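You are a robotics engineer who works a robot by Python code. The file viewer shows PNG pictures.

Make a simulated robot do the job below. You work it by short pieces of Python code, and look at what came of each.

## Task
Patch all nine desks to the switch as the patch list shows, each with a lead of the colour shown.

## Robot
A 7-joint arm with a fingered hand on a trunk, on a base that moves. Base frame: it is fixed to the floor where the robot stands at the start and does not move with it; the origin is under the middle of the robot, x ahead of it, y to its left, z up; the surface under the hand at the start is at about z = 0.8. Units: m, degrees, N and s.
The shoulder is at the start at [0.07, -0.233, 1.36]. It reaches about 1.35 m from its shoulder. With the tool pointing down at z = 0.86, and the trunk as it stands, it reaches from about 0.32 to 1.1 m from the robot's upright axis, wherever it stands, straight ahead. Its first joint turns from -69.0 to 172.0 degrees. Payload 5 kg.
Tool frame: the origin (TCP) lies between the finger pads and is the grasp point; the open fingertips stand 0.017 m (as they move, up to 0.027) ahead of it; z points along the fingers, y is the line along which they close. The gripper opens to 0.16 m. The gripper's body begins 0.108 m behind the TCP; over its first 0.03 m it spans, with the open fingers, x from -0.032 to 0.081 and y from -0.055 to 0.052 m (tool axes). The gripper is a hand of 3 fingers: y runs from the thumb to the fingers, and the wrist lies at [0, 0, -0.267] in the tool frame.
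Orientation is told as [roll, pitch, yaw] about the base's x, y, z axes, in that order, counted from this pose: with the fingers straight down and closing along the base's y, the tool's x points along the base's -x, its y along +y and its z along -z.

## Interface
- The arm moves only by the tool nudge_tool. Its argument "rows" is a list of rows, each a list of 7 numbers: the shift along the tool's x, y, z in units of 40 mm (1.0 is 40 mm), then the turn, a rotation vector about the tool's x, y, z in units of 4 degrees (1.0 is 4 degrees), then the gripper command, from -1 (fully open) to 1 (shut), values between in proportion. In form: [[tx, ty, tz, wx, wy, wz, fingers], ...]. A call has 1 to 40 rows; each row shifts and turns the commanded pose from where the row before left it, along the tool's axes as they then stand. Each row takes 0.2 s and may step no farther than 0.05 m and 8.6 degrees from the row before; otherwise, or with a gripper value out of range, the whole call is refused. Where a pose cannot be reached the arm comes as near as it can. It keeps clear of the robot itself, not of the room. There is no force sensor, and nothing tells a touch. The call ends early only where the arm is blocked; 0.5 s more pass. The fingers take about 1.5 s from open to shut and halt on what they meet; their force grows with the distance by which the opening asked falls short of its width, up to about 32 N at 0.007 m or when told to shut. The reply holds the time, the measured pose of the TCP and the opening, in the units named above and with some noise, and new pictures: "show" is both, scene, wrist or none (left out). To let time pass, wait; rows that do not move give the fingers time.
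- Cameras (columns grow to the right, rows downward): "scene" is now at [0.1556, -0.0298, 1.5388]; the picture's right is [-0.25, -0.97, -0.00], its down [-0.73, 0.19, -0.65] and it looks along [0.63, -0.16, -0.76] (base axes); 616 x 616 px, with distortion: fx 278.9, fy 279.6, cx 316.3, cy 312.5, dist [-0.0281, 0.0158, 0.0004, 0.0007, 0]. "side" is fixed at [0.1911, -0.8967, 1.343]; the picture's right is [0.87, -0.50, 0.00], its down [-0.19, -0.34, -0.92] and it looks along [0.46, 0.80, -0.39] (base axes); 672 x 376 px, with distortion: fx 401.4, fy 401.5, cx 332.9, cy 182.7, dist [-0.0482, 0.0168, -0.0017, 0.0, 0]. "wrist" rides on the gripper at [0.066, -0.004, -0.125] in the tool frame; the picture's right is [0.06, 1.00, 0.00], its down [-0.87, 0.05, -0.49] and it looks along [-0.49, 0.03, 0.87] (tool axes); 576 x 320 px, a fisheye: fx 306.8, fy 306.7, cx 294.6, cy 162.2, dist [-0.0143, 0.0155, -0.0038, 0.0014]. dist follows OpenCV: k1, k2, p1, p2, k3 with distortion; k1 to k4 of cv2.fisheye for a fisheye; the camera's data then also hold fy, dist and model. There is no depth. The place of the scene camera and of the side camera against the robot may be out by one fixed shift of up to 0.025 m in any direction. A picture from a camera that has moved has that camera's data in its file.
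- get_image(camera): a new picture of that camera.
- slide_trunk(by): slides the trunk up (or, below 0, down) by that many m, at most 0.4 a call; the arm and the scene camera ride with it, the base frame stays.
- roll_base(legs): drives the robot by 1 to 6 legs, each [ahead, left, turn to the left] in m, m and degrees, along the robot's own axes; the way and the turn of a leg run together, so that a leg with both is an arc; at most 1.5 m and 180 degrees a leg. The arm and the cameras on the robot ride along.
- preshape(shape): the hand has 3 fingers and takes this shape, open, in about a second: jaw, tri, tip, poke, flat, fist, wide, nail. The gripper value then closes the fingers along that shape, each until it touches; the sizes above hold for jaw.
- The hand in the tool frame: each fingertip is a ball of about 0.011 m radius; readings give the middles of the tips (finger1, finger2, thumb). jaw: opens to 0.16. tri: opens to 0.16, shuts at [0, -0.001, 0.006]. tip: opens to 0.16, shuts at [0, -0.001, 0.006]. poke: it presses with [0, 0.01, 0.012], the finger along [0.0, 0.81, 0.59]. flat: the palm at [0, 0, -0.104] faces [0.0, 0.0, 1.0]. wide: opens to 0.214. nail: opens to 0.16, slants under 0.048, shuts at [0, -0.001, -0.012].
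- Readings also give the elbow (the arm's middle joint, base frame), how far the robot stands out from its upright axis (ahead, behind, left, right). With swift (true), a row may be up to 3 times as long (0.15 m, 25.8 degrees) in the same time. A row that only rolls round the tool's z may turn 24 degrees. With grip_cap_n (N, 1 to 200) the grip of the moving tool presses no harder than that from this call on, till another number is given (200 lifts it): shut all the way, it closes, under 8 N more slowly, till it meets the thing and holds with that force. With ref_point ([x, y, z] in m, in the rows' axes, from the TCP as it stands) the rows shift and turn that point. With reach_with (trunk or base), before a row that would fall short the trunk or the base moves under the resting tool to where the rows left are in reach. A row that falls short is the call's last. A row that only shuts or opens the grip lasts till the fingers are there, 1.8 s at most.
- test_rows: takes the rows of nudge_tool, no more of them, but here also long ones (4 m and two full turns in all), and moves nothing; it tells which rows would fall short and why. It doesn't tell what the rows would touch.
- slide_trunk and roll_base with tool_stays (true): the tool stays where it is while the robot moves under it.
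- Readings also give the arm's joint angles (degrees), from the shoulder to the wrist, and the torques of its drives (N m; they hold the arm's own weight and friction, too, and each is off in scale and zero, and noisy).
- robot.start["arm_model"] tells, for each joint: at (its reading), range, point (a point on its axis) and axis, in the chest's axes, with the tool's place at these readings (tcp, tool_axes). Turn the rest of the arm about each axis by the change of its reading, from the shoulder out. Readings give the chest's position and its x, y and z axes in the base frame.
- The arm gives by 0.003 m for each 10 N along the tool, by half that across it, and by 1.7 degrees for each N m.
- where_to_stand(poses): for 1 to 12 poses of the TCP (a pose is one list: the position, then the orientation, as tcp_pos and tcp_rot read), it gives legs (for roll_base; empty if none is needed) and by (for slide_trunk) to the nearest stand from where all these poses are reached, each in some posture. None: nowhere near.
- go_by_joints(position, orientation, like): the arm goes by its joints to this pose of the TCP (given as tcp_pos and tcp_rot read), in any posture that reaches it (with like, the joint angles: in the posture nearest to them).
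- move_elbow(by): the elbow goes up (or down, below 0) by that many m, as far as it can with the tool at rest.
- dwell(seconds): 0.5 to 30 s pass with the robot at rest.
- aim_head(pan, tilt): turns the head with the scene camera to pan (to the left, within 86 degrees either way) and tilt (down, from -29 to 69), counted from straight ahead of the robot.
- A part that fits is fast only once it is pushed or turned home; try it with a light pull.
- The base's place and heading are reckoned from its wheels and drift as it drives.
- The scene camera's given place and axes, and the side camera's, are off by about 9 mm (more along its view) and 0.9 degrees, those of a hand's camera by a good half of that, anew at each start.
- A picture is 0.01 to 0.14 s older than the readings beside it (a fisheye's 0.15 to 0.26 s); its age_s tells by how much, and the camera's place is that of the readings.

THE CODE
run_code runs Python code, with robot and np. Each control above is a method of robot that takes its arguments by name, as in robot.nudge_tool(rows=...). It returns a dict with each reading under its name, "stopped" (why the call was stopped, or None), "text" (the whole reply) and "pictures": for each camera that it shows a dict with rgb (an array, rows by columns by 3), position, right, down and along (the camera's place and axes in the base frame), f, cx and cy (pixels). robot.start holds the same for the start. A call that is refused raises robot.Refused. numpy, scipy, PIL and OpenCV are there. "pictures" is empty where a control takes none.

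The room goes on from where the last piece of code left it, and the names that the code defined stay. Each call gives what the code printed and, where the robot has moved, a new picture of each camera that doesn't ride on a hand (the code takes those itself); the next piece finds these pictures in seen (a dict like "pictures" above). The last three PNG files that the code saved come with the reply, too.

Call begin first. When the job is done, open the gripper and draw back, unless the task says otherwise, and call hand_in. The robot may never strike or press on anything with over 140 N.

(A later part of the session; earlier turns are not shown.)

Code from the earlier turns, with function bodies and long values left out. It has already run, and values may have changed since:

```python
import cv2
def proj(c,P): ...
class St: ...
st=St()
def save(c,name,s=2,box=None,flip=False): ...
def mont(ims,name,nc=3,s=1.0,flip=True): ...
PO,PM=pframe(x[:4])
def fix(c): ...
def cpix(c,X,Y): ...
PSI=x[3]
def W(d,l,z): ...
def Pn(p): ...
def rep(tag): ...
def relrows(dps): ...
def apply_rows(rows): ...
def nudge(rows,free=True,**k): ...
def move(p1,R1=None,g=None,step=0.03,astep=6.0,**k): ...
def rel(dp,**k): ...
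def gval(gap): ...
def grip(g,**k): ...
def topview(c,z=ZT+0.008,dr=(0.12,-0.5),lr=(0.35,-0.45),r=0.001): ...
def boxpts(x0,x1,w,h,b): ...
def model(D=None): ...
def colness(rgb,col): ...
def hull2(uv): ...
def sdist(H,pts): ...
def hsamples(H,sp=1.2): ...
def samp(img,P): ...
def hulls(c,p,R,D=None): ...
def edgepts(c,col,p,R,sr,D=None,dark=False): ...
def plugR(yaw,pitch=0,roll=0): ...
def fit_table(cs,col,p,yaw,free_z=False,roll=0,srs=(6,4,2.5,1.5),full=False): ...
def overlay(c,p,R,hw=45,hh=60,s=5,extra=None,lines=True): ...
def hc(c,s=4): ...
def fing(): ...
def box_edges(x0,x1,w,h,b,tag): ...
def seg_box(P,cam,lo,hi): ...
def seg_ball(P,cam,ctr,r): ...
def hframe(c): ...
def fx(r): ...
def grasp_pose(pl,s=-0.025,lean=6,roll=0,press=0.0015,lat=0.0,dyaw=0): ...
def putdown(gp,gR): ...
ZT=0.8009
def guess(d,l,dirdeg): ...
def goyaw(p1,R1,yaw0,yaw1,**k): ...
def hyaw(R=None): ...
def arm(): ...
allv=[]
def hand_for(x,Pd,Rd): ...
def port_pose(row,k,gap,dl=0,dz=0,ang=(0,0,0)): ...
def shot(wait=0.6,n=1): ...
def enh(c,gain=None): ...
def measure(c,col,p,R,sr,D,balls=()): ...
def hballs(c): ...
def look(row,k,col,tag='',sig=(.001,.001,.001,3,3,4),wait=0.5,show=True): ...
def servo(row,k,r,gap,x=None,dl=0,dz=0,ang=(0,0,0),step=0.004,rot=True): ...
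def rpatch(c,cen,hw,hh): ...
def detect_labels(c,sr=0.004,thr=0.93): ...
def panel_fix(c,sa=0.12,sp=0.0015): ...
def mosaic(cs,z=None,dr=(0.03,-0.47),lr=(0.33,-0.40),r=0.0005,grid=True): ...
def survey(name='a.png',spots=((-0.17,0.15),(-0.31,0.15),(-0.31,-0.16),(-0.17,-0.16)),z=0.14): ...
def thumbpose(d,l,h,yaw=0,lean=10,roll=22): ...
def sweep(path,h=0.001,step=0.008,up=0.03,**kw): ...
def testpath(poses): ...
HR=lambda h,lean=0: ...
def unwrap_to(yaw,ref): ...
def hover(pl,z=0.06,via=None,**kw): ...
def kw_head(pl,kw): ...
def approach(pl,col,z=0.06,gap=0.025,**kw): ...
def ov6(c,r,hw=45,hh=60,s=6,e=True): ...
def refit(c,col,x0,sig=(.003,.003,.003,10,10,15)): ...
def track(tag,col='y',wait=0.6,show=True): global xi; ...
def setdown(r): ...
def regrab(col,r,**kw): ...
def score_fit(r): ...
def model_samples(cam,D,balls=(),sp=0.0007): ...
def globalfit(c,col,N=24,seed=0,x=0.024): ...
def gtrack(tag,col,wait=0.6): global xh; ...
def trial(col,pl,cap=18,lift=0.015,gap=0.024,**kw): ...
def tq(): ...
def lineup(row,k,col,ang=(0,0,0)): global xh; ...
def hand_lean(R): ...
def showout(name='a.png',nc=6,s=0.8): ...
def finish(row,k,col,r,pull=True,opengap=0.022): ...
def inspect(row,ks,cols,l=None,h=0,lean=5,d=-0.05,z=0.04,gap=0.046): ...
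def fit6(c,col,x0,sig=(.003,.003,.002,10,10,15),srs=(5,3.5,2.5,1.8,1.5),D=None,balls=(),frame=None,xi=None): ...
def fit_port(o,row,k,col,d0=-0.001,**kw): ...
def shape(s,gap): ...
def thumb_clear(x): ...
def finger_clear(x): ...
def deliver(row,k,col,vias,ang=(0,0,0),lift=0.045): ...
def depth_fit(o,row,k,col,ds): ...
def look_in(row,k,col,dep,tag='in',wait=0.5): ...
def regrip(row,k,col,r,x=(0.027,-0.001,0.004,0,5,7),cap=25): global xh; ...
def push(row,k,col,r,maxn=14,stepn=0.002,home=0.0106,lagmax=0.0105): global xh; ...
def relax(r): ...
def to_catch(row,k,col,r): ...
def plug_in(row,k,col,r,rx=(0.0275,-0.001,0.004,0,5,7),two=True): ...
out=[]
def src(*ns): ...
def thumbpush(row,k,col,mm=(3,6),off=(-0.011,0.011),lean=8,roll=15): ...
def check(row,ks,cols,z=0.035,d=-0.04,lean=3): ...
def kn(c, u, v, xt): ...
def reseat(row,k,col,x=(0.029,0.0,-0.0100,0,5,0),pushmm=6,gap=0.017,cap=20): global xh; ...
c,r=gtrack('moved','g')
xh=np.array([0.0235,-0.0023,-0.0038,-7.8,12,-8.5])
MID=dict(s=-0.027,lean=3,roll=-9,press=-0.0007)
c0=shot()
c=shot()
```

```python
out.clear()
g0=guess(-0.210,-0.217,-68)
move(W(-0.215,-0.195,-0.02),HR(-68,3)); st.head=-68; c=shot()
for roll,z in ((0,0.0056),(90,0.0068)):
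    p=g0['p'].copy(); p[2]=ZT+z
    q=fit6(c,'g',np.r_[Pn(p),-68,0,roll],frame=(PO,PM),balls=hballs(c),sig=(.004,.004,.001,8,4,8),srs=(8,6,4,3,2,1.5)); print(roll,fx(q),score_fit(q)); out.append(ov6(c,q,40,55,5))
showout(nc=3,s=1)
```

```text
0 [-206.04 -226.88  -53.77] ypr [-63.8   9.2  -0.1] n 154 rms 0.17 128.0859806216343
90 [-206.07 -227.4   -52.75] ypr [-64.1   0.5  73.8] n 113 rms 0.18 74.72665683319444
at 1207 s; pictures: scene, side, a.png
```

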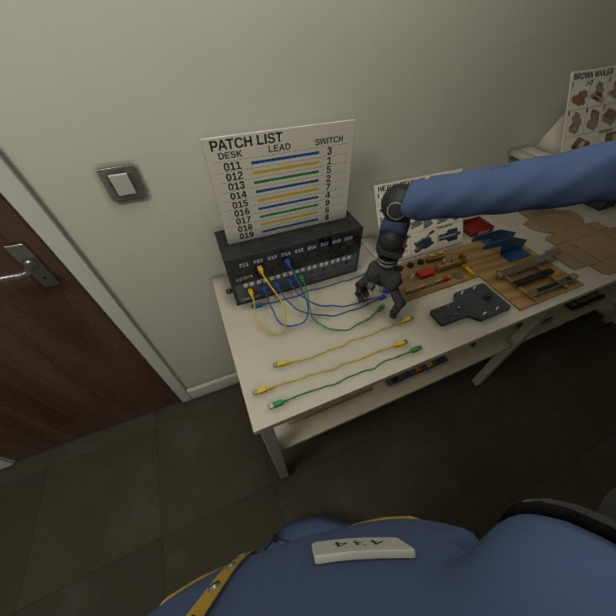

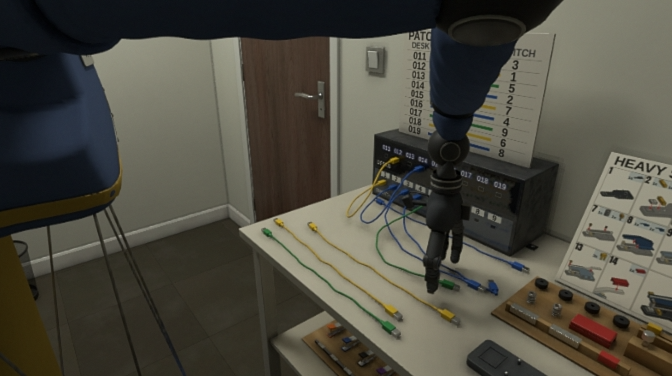

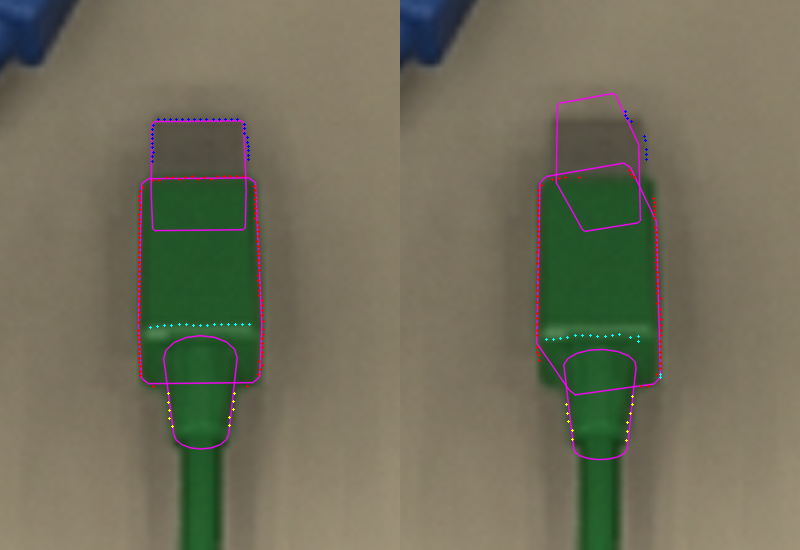

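```python
def fitfree(c,col,q,srs=(5,3,2,1.5),sig=(.003,.003,.0012,5,5,6)):
    return fit6(c,col,q['x'],frame=(PO,PM),balls=hballs(c),sig=sig,srs=srs)
def pose_for(q,x,maxpress=0.002):
    p1,R1=hand_for(np.array(x,float),q['p'],q['R'])
    low=min((p1+R1@t)[2] for t in np.array([[0.015,0.018,-0.012],[-0.015,0.018,-0.012],[0,-0.019,-0.0125]]))-0.011-ZT
    if low<-maxpress: p1=p1+[0,0,-maxpress-low]
    return p1,R1,low
def trial6(col,q,x,cap=20,gap=0.024,lift=0.015):
    gp,gR,low=pose_for(q,x); move(gp+[0,0,0.02],gR)
    if abs(st.g-gval(gap))>0.01: grip(gval(gap))
    move(gp+[0,0,0.012],gR); c=shot(); q=fitfree(c,col,q); print('lies',fx(q)); st.head=q['x'][3]
    gp,gR,low=pose_for(q,x); print('lowest tip %.1f'%(low*1000))
    move(gp,gR,step=0.004,free=False); c=shot(); fing()
    r=fit6(c,col,np.array(x,float),balls=hballs(c),frame=hframe(c),srs=(3,2,1.5),sig=(.002,.002,.002,2,2,2)); print('open',fx(r))
    grip(1.0,grip_cap_n=5,free=False); robot.dwell(seconds=0.8)
    move(gp+[0,0,lift],gR,step=0.004)
    grip(1.0,grip_cap_n=cap); c,r=gtrack('firm',col,1.5); print('clear',round(thumb_clear(xh),1),round(finger_clear(xh),1))
    return r
out.clear()
q=fit6(c,'g',np.r_[-0.206,-0.2269,-0.0538,-63.8,9.2,0],frame=(PO,PM),balls=hballs(c),sig=(.004,.004,.001,8,4,8),srs=(3,2,1.5))
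XM=(0.0273,0.0005,0.0023,0,3,9)
r=trial6('g',q,XM)
showout(nc=3,s=1); save(allv[-1],'b.png',2,flip=True)
```

```text
lies [-205.21 -226.59  -54.15] ypr [-63.8   5.3  -0.4] n 149 rms 0.19
lowest tip 1.6
[-1.1 -1.  -0.8] 0.0239 [[14.8, 22.1, -12.4], [-14.6, 23.0, -11.8], [-0.3, -23.9, -13.1]]
open [27.52  1.3   2.91] ypr [-0.4  2.6  9.5] n 155 rms 0.17
firm 68 [25.68  0.95  1.69] ypr [ 5.5 10.7  8.4] n 86 rms 0.15 spread 6 [0.7 0.2 0.9 0.6 0.3 2.2] gap 0.0014 [  5.2  15.  -15.6]
clear 2.0 -6.5
at 1219 s; pictures: scene, side, a.png, b.png
```

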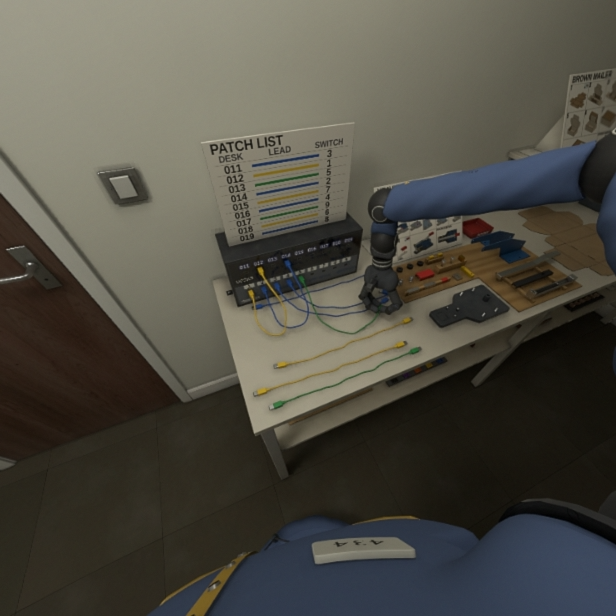

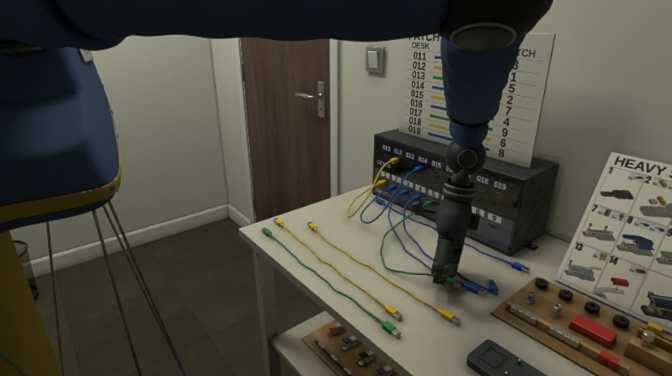

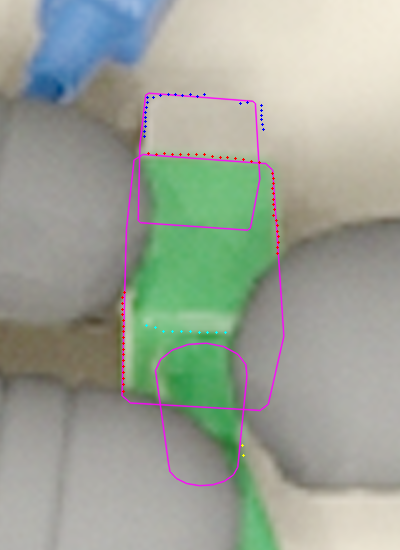

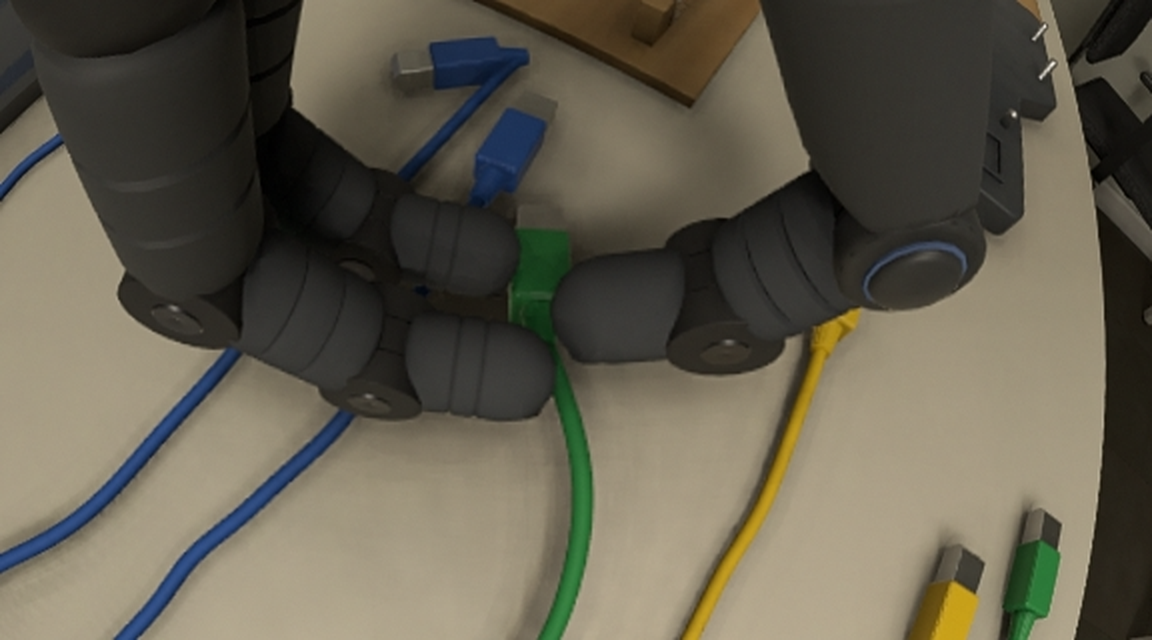

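```python
def findplug(c,col,p,yawdeg,rng=0.024,yaws=(0,)):
    best=None; a=plugR(PSI+yawdeg)
    for dy in yaws:
      for lat in np.arange(-rng,rng+1e-6,0.008):
        p0=p+a@[0,lat,0]; p0[2]=ZT+0.0056
        try: q=fit6(c,col,np.r_[Pn(p0),yawdeg+dy,1,0],frame=(PO,PM),balls=hballs(c),sig=(.005,.005,.0006,12,4,4),srs=(9,6,4,2.5,1.5))
        except Exception: q=None
        if q is None: continue
        q['score']=score_fit(q)
        if best is None or q['score']>best['score']: best=q
    return best
def regrab6(col,r,x,**kw):
    pl=setdown(r); h=pl['yaw']-PSI; h=unwrap_to(h,st.head)
    move(st.p+[0,0,0.012],HR(h,3),g=gval(0.06)); grip(gval(0.06)); c=shot()
    q=findplug(c,col,pl['p'],h); print('found',fx(q),round(q['score']))
    assert q['score']>70
    return trial6(col,q,x,**kw)
out.clear()
rel((-0.015,0.004,0),step=0.008)
r=regrab6('g',r,(0.0273,0.0,0.002,0,1,4.5))
showout(nc=3,s=1); save(allv[-1],'b.png',2,flip=True)
```

```text
found [-224.3  -225.69  -53.92] ypr [-57.    3.2   0.1] n 155 rms 0.14 135
lies [-223.33 -224.61  -54.59] ypr [-56.8   3.7   0.1] n 154 rms 0.19
lowest tip 3.1
[-0.6 -0.6 -0.4] 0.0224 [[14.2, 22.8, -12.1], [-14.8, 21.9, -12.8], [-0.2, -23.6, -12.5]]
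open [27.79 -0.99  1.79] ypr [-0.   0.3  4.3] n 156 rms 0.18
firm 57 [23.99 -2.47 -1.91] ypr [-13.1  13.5 -26.6] n 75 rms 0.23 spread 4 [0.6 0.1 0.8 0.1 0.3 0.1] gap 0.0 [  0.5  14.9 -10.8]
clear -19.0 8.2
at 1238 s; pictures: scene, side, a.png, b.png
```

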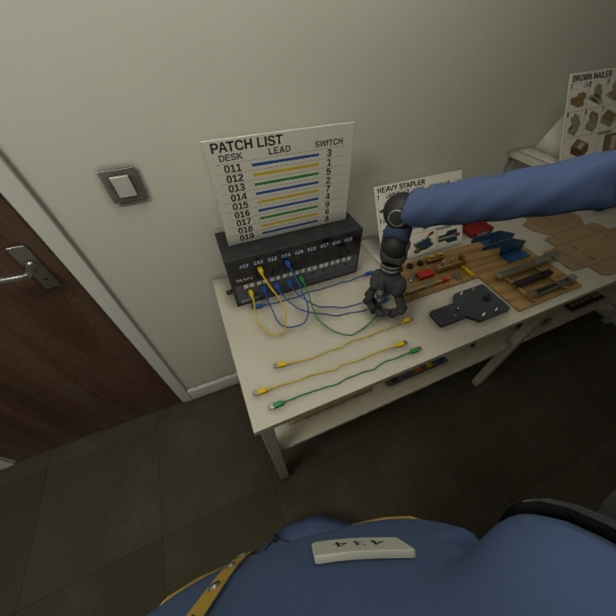

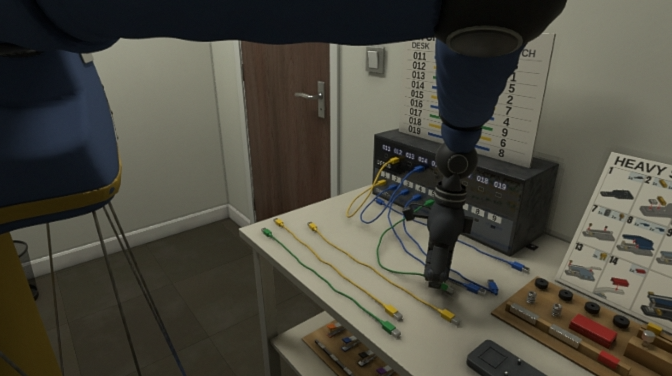

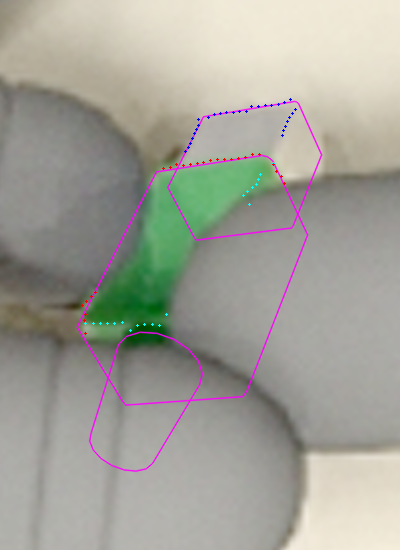

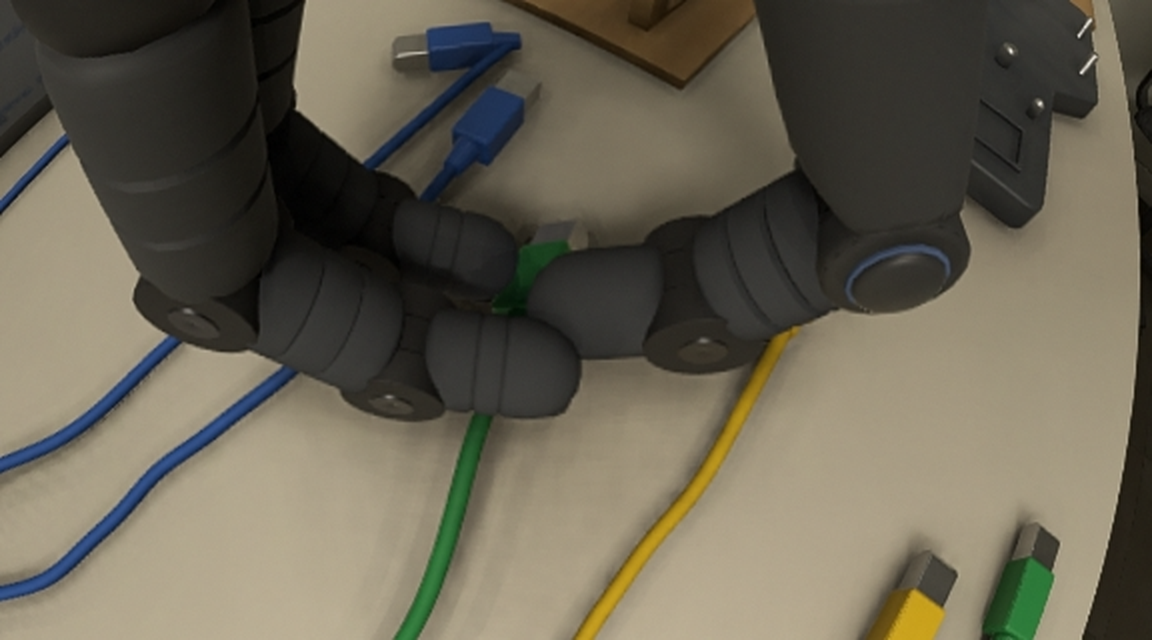

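```python
out.clear()
r=regrab6('g',r,(0.027,0.0,0.0038,0,4,7))
showout(nc=3,s=1); save(allv[-1],'b.png',2,flip=True)
```

```text
found [-235.98 -225.79  -53.77] ypr [-68.7  -1.7   2.9] n 80 rms 0.56 34
Traceback (most recent call last):
  File "code107", line 2, in <module>
    r=regrab6('g',r,(0.027,0.0,0.0038,0,4,7))
  File "code106", line 16, in regrab6
    assert q['score']>70
           ^^^^^^^^^^^^^
AssertionError
at 1249 s; pictures: scene, side
```

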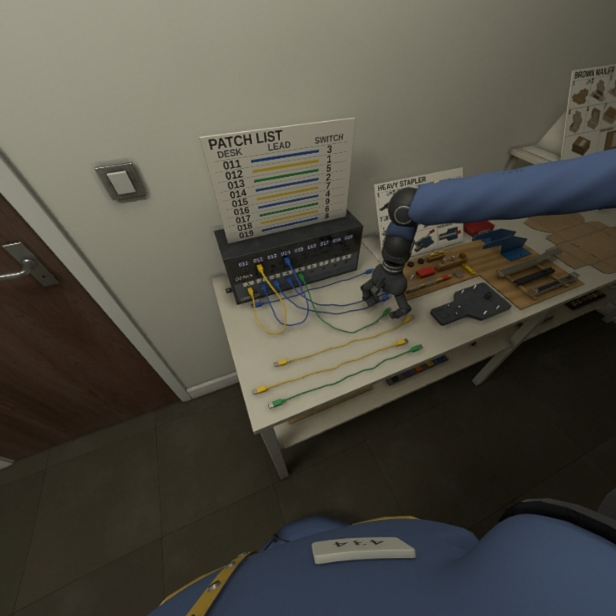

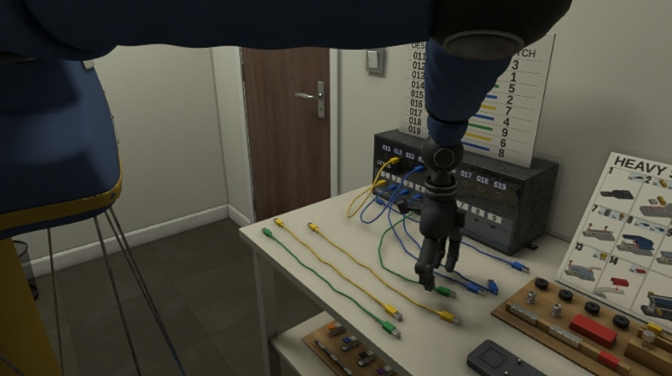

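```python
def blob_init(c,col,near,rad=0.045):
    """find a boot near a panel-frame (d,l) by its colour blob in a top view; returns centre and axis angle"""
    rr=0.0005; dr=(near[0]+rad,near[0]-rad); lr=(near[1]+rad,near[1]-rad)
    D_=np.arange(dr[0],dr[1],-rr);L=np.arange(lr[0],lr[1],-rr); LL,DD=np.meshgrid(L,D_)
    P=PO+np.c_[DD.ravel(),LL.ravel(),np.full(LL.size,ZT+0.008-PO[2])]@PM.T
    uv=proj(c,P).astype(np.float32).reshape(*LL.shape,2); cn=colness(c['rgb'],col).astype(np.float32)
    im=cv2.remap(cn,uv[...,0],uv[...,1],cv2.INTER_LINEAR); m=(im>0.45*np.percentile(im,99)).astype(np.uint8)
    m2=cv2.morphologyEx(m,cv2.MORPH_OPEN,cv2.getStructuringElement(cv2.MORPH_ELLIPSE,(21,21)))
    n,lab,stt,cen=cv2.connectedComponentsWithStats(m2)
    if n<2: return None
    i=1+np.argmin(np.linalg.norm(cen[1:]-len(L)/2,axis=1)); pts=np.c_[DD[lab==i],LL[lab==i]]; mu=pts.mean(0)
    w,v=np.linalg.eigh(np.cov(pts.T)); return mu,np.degrees(np.arctan2(v[1,1],v[0,1]))
def findplug(c,col,p,yawdeg,**k):
    b=blob_init(c,col,Pn(p-plugR(PSI+yawdeg)@[0.0116,0,0])[:2])
    best=None; mu,ax=b; ax=yawdeg+((ax-yawdeg+90)%180-90)
    for dy in (0,-8,8):
      for ds in (0,0.003):
        g=guess(mu[0],mu[1],ax+dy); p0=g['p']+plugR(g['yaw'])@[ds,0,0]
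        try: q=fit6(c,col,np.r_[Pn(p0),ax+dy,1,0],frame=(PO,PM),balls=hballs(c),sig=(.005,.005,.0006,12,4,4),srs=(8,5,3,2,1.5))
        except Exception: q=None
        if q is None: continue
        q['score']=score_fit(q)
        if best is None or q['score']>best['score']: best=q
    return best
out.clear(); c=shot(); q=findplug(c,'g',W(-0.236,-0.226,-0.054),-68); print(fx(q),q['score']); out.append(ov6(c,q,40,55,5))
showout(nc=3,s=1); save(c,'b.png',2,flip=True)
```

```text
[-231.39 -234.27  -54.16] ypr [-64.1   4.1  -0.4] n 157 rms 0.14 140.956100060798
at 1249 s; pictures: scene, side, a.png, b.png
```

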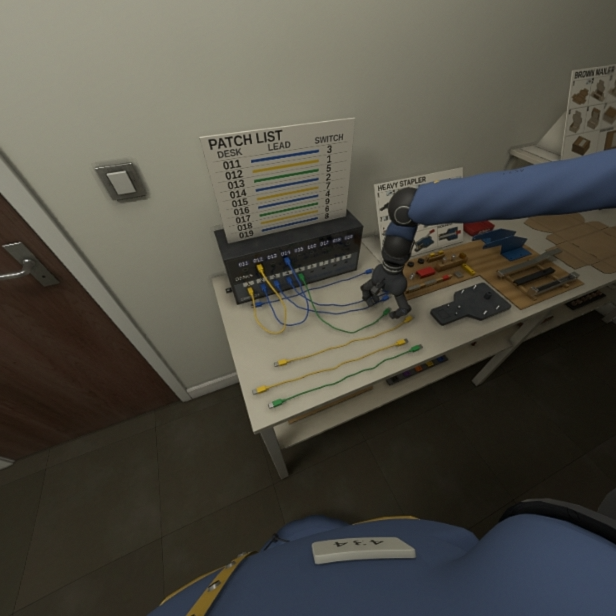

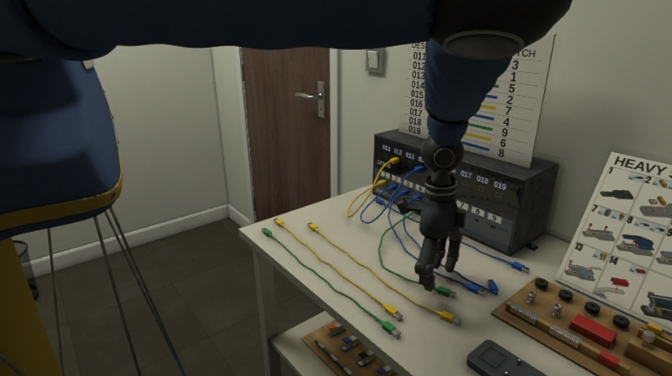

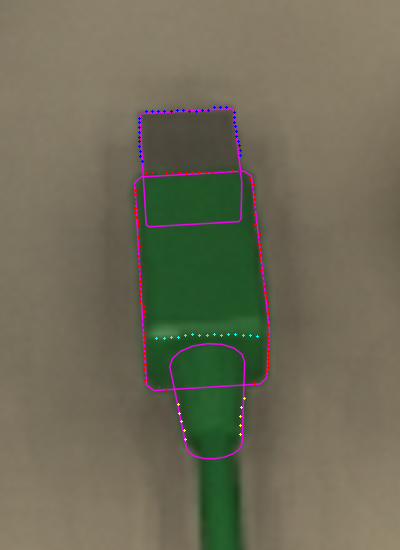

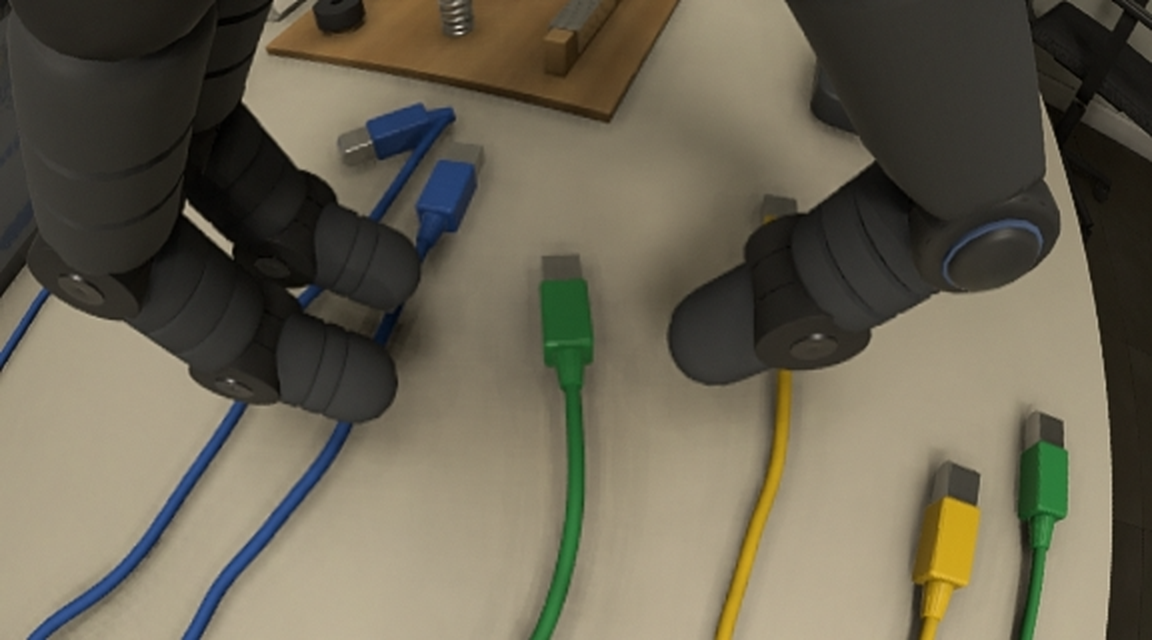

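```python
out.clear()
r=trial6('g',q,(0.027,0.0,0.0038,0,3,7))
showout(nc=3,s=1); save(allv[-1],'b.png',2,flip=True)
```

```text
lies [-230.59 -235.85  -54.  ] ypr [-64.2   3.1  -1.1] n 158 rms 0.16
lowest tip 0.2
[-0.8  0.1  1.1] 0.0241 [[15.7, 23.1, -12.0], [-15.1, 22.4, -12.3], [0.4, -25.4, -12.2]]
open [27.49  0.05  2.99] ypr [0.2 3.  7.7] n 158 rms 0.16
firm 78 [27.99 -0.81  2.71] ypr [ 1.5  5.5 10.7] n 91 rms 0.15 spread 5 [0.6 0.1 0.8 0.1 0.4 0.6] gap 0.0008 [  4.3  14.2 -15.2]
clear 5.4 -7.4
at 1261 s; pictures: scene, side, a.png, b.png
```

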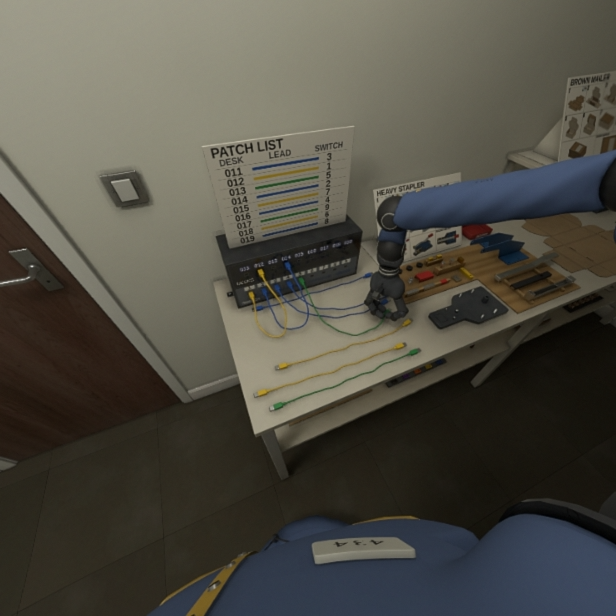

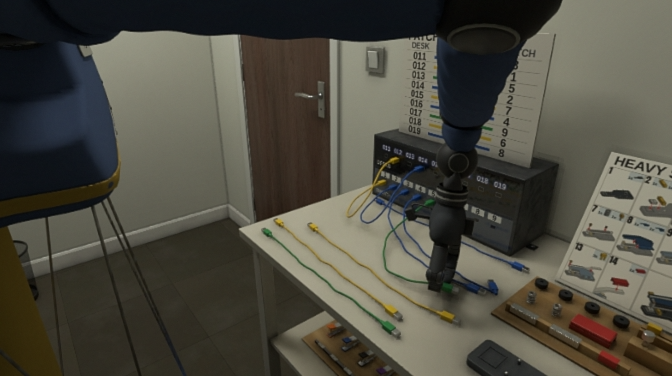

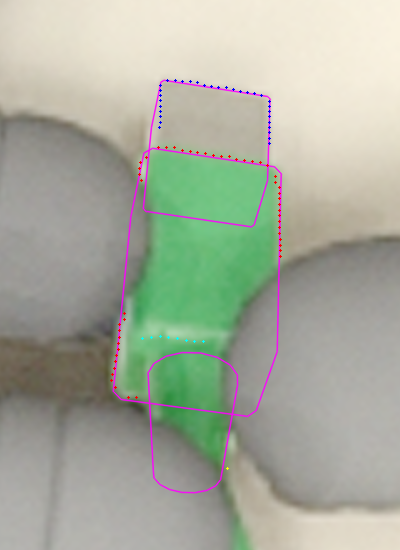

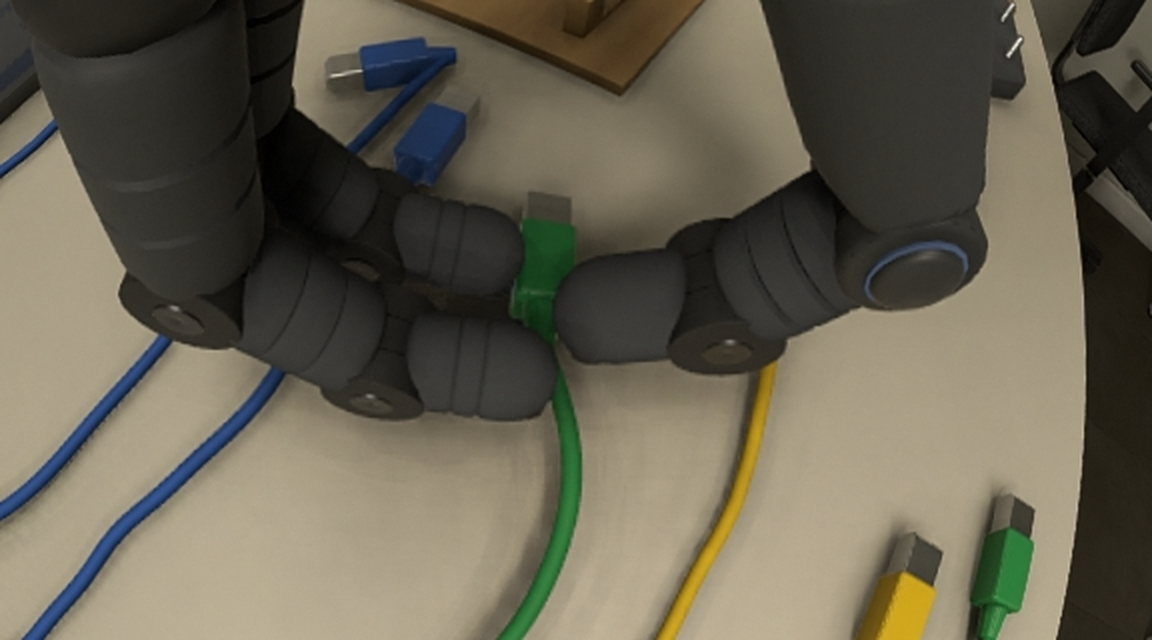

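```python
out.clear()
rel((0.004,0.004,0))
r=regrab6('g',r,(0.0265,0.0,0.0042,0,2,2))
showout(nc=3,s=1)
```

```text
found [-224.25 -236.41  -53.86] ypr [-60.1   2.8  -1.7] n 155 rms 0.08 148
lies [-223.33 -235.57  -54.66] ypr [-60.4   3.4  -1.8] n 157 rms 0.21
lowest tip 0.8
[ 0.4 -0.5  0. ] 0.0235 [[15.5, 23.7, -12.7], [-15.4, 21.7, -11.7], [0.6, -23.8, -13.7]]
open [25.29 -0.43  4.54] ypr [0.4 1.6 3.1] n 153 rms 0.16
firm 60 [23.02 -2.88 -0.09] ypr [-0.9 12.4 -9.3] n 75 rms 0.16 spread 13 [1.1 0.4 1.2 0.8 3.  8.9] gap 0.0011 [  6.1  13.4 -16.8]
clear -7.4 4.4
at 1278 s; pictures: scene, side, a.png
```

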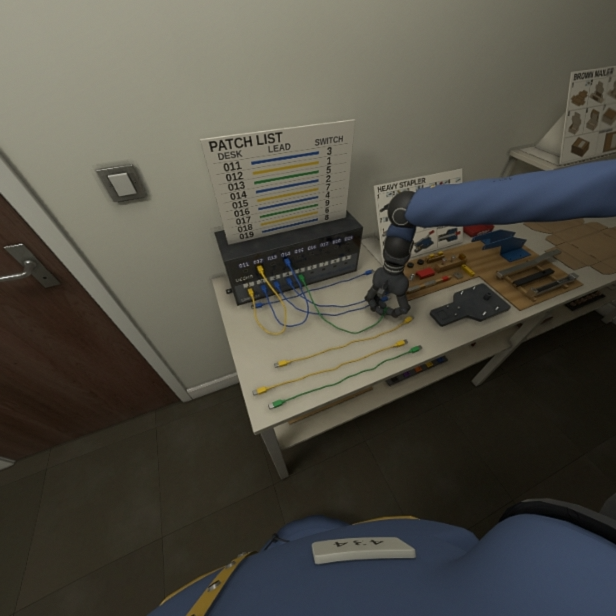

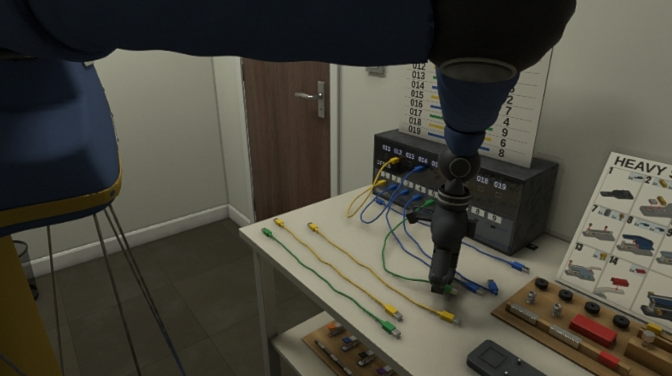

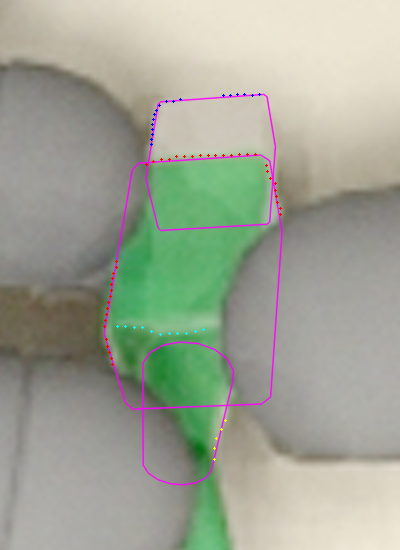

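```python
def both(x):
    best=(-99,0)
    for b in np.arange(-3,3.1,0.5):
        y=np.array(x,float); y[5]+=b; Rm=plugR(*y[3:]).T
        f1=((Rm@(np.array([0.015,0.038,0.0205])-y[:3]))[2]-0.0108-0.0056)*1000
        f2=((Rm@(np.array([-0.015,0.032,0.0205])-y[:3]))[2]-0.0108+0.001)*1000
        m=min(thumb_clear(y)+2,f1,f2)
        if m>best[0]+0.05: best=(m,b)
    return best
for x in [(0.0259,-0.0017,0.005,1.7,0.4,-6.5),(0.028,-0.0008,0.0027,1.5,5.5,10.7),(0.0282,-0.0005,0.0005,-2.9,4.3,5.9),(0.0257,0.001,0.0017,5.5,10.7,8.4),(0.0235,-0.0023,-0.0038,-7.8,12,-8.5)]: print(both(x))
out.clear()
for i,x in enumerate([(0.0280,0.001,0.0020,0,0,11),(0.0285,0.0,0.0025,0,0,7),(0.0280,0.001,0.0015,0,1,11)]):
    if i==0: move(W(-0.236,-0.235,-0.042),HR(-75,8),step=0.01,astep=4); st.head=-75
    r=regrab6('g',r,x); m=both(xh); print('  -> margin',m)
    if m[0]>-0.3 and r['score']>60: break
showout(nc=3,s=1)
```

```text
(np.float64(-1.4106602677306488), np.float64(3.0))
(np.float64(-5.222053195772156), np.float64(-3.0))
(np.float64(0.4735710025377685), np.float64(-3.0))
(np.float64(-2.8845581506279143), np.float64(-3.0))
(np.float64(1.574834281275258), np.float64(3.0))
found [-232.41 -260.73  -54.15] ypr [-68.5   2.8   1.1] n 159 rms 0.17 133
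lies [-233.42 -262.03  -53.87] ypr [-68.7   3.1  -0.7] n 159 rms 0.19
lowest tip 1.7
[-0.7  0.5  1.5] 0.0239 [[15.3, 22.8, -12.3], [-14.7, 22.0, -10.3], [0.4, -23.6, -12.4]]
open [27.61  2.23  0.59] ypr [-0.1  0.9  9.9] n 157 rms 0.19
firm 49 [21.52 -2.69  3.6 ] ypr [-5.9  6.1  3.6] n 70 rms 0.26 spread 6 [1.7 0.2 2.1 0.3 1.  0.5] gap 0.0001 [  0.7  13.7 -14.4]
clear 1.0 -3.2
  -> margin (np.float64(-1.1374129857227309), np.float64(-3.0))
found [-222.97 -261.42  -54.35] ypr [-75.9   4.6   2.8] n 156 rms 0.21 110
lies [-222.46 -260.65  -54.89] ypr [-75.8   5.2   0.4] n 156 rms 0.17
lowest tip 2.2
[0.5 1.1 1.3] 0.0234 [[15.2, 22.4, -11.6], [-15.2, 22.4, -10.8], [-0.3, -23.7, -12.9]]
open [29.17 -1.16  1.24] ypr [-0.1  0.1  6.4] n 155 rms 0.18
firm 78 [29.84 -3.91  2.06] ypr [-8.3 -4.6  5.9] n 100 rms 0.18 spread 1 [0. 0. 0. 0. 0. 0.] gap 0.0031 [  5.6  13.1 -16.8]
clear 7.9 -0.5
  -> margin (np.float64(1.6242662830380827), np.float64(-3.0))
at 1314 s; pictures: scene, side, a.png
```

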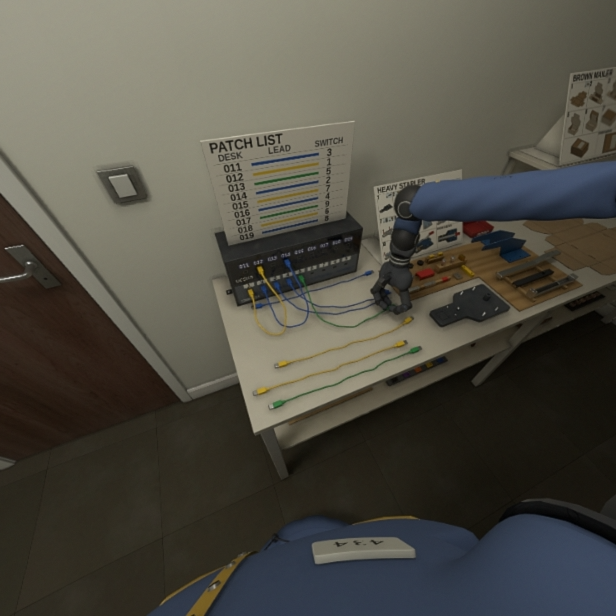

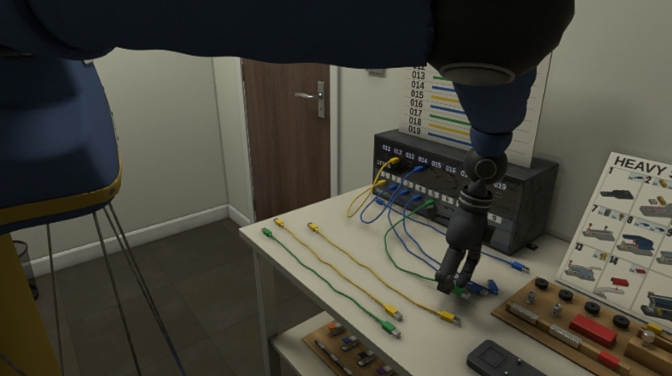

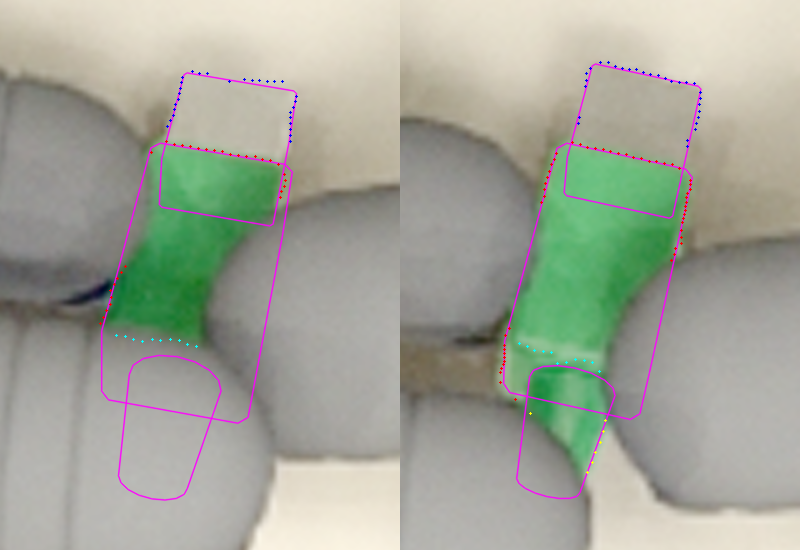

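```python
out.clear()
r=deliver(1,3,'g',vias=[(-0.22,-0.17,0.07,-55),(-0.19,-0.04,0.125,-25),(-0.13,0.06,0.13,-5)],ang=(0,0,2.5))
print(both(xh))
showout(nc=5,s=0.8); save(r['o'],'b.png',2,flip=True)
```

```text
carried 45 [28.77 -3.41  0.93] ypr [-3.7 23.8  8.9] n 77 rms 0.24 spread 2 [1.2 0.9 0.2 3.5 6.3 9. ] gap 0.0026 [  5.6  12.8 -15.4]
   clear thumb -3.4 fingers -18.5
far tip [-23.74   0.85   0.99] (ref [-23.01   0.4    1.43] ) ang [-0.3  0.9  2. ] | hand [28.08 -2.85  1.09] ypr [-3.9 24.9  8.5] n 74 rms 0.19 | lag [-1.   0.5 -0.3] nd 32 gap 0.0015
9 tip [-11.74   1.21  -0.57] (ref [-11.15  -0.36   1.35] ) ang [2.2 4.3 0. ] | hand [27.63 -1.71  0.51] ypr [-1.5 28.7  6.9] n 75 rms 0.21 | lag [-3.1 -0.2  1. ] nd 39 gap 0.0004
4 tip [-3.2  -0.54  1.01] (ref [-2.95 -0.61  2.57] ) ang [-0.6  3.1  1.5] | hand [27.42 -2.06  0.11] ypr [-3.2 29.7  6.2] n 56 rms 0.19 | lag [-2.1 -0.7  3.6] nd 38 gap 0.0004
1 tip [-3.07 -0.04  1.92] (ref [-3.    0.12  1.36] ) ang [-1.3 -3.2  3.5] | hand [27.64 -2.13  0.31] ypr [-4.6 23.6  7.3] n 74 rms 0.17 | lag [-4.1 -0.7  4.9] nd 39 gap 0.0004
    dtq [-1.7   1.13 -0.34 -0.32  0.52 -0.27 -0.01]
(np.float64(-15.062366947161228), np.float64(-3.0))
at 1331 s; pictures: scene, side, a.png, b.png
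```

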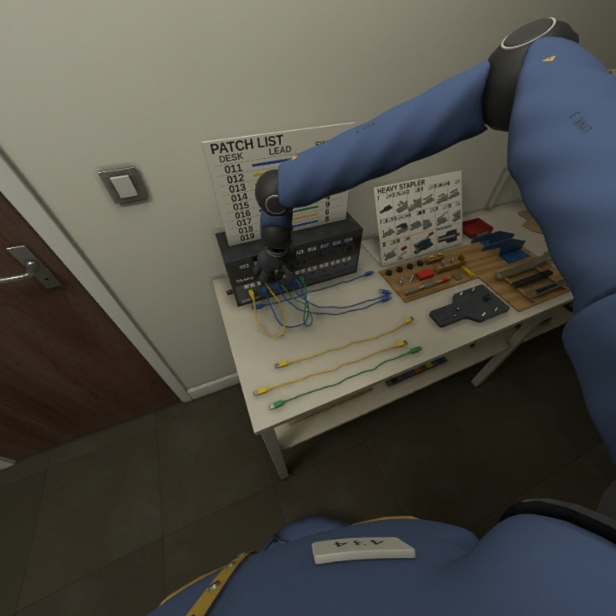

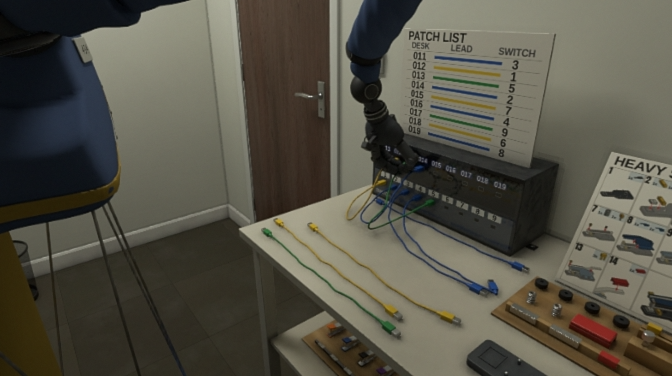

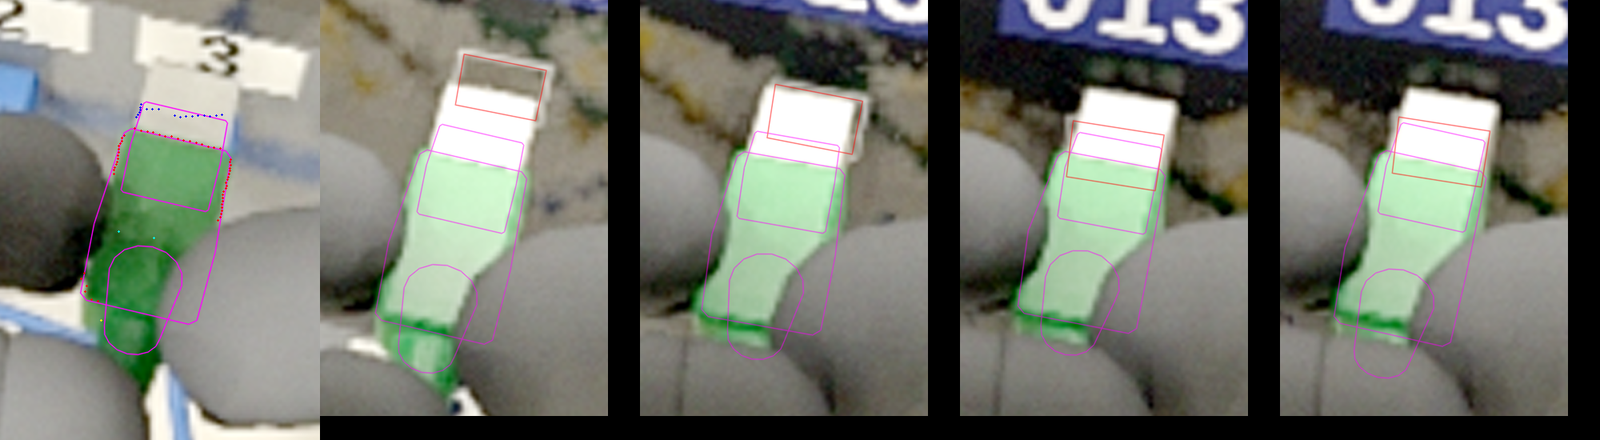

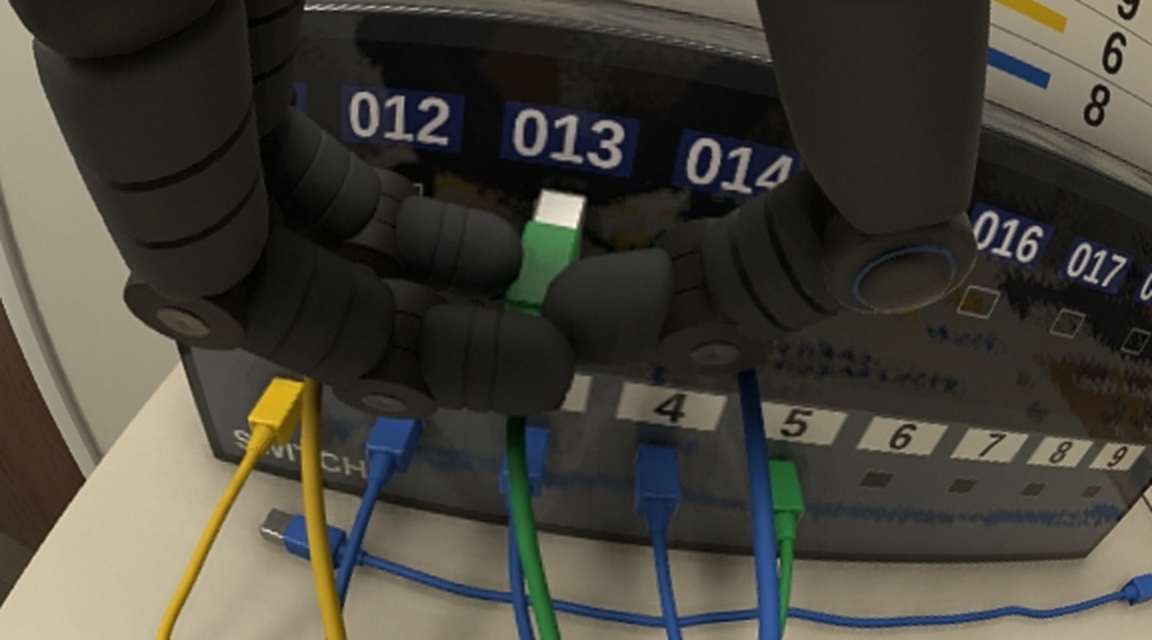

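```python
out.clear()
rel((-0.012,0,0.008),step=0.004,free=False); rel((-0.04,0,0.02),step=0.01)
move(W(-0.13,0.07,0.12),HR(0,0),step=0.012,astep=4)
c,r=gtrack('back','g'); print(both(xh))
showout(nc=5,s=1); save(c,'b.png',2,flip=True)
```

```text
back 69 [28.53 -2.89  1.17] ypr [-8.9 -5.1  2.4] n 86 rms 0.21 spread 2 [0.2 0.  0.2 0.1 0.  0.7] gap 0.0004 [  3.7  14.3 -13.6]
(np.float64(4.98574944030638), np.float64(-3.0))
at 1336 s; pictures: scene, side, a.png, b.png
```

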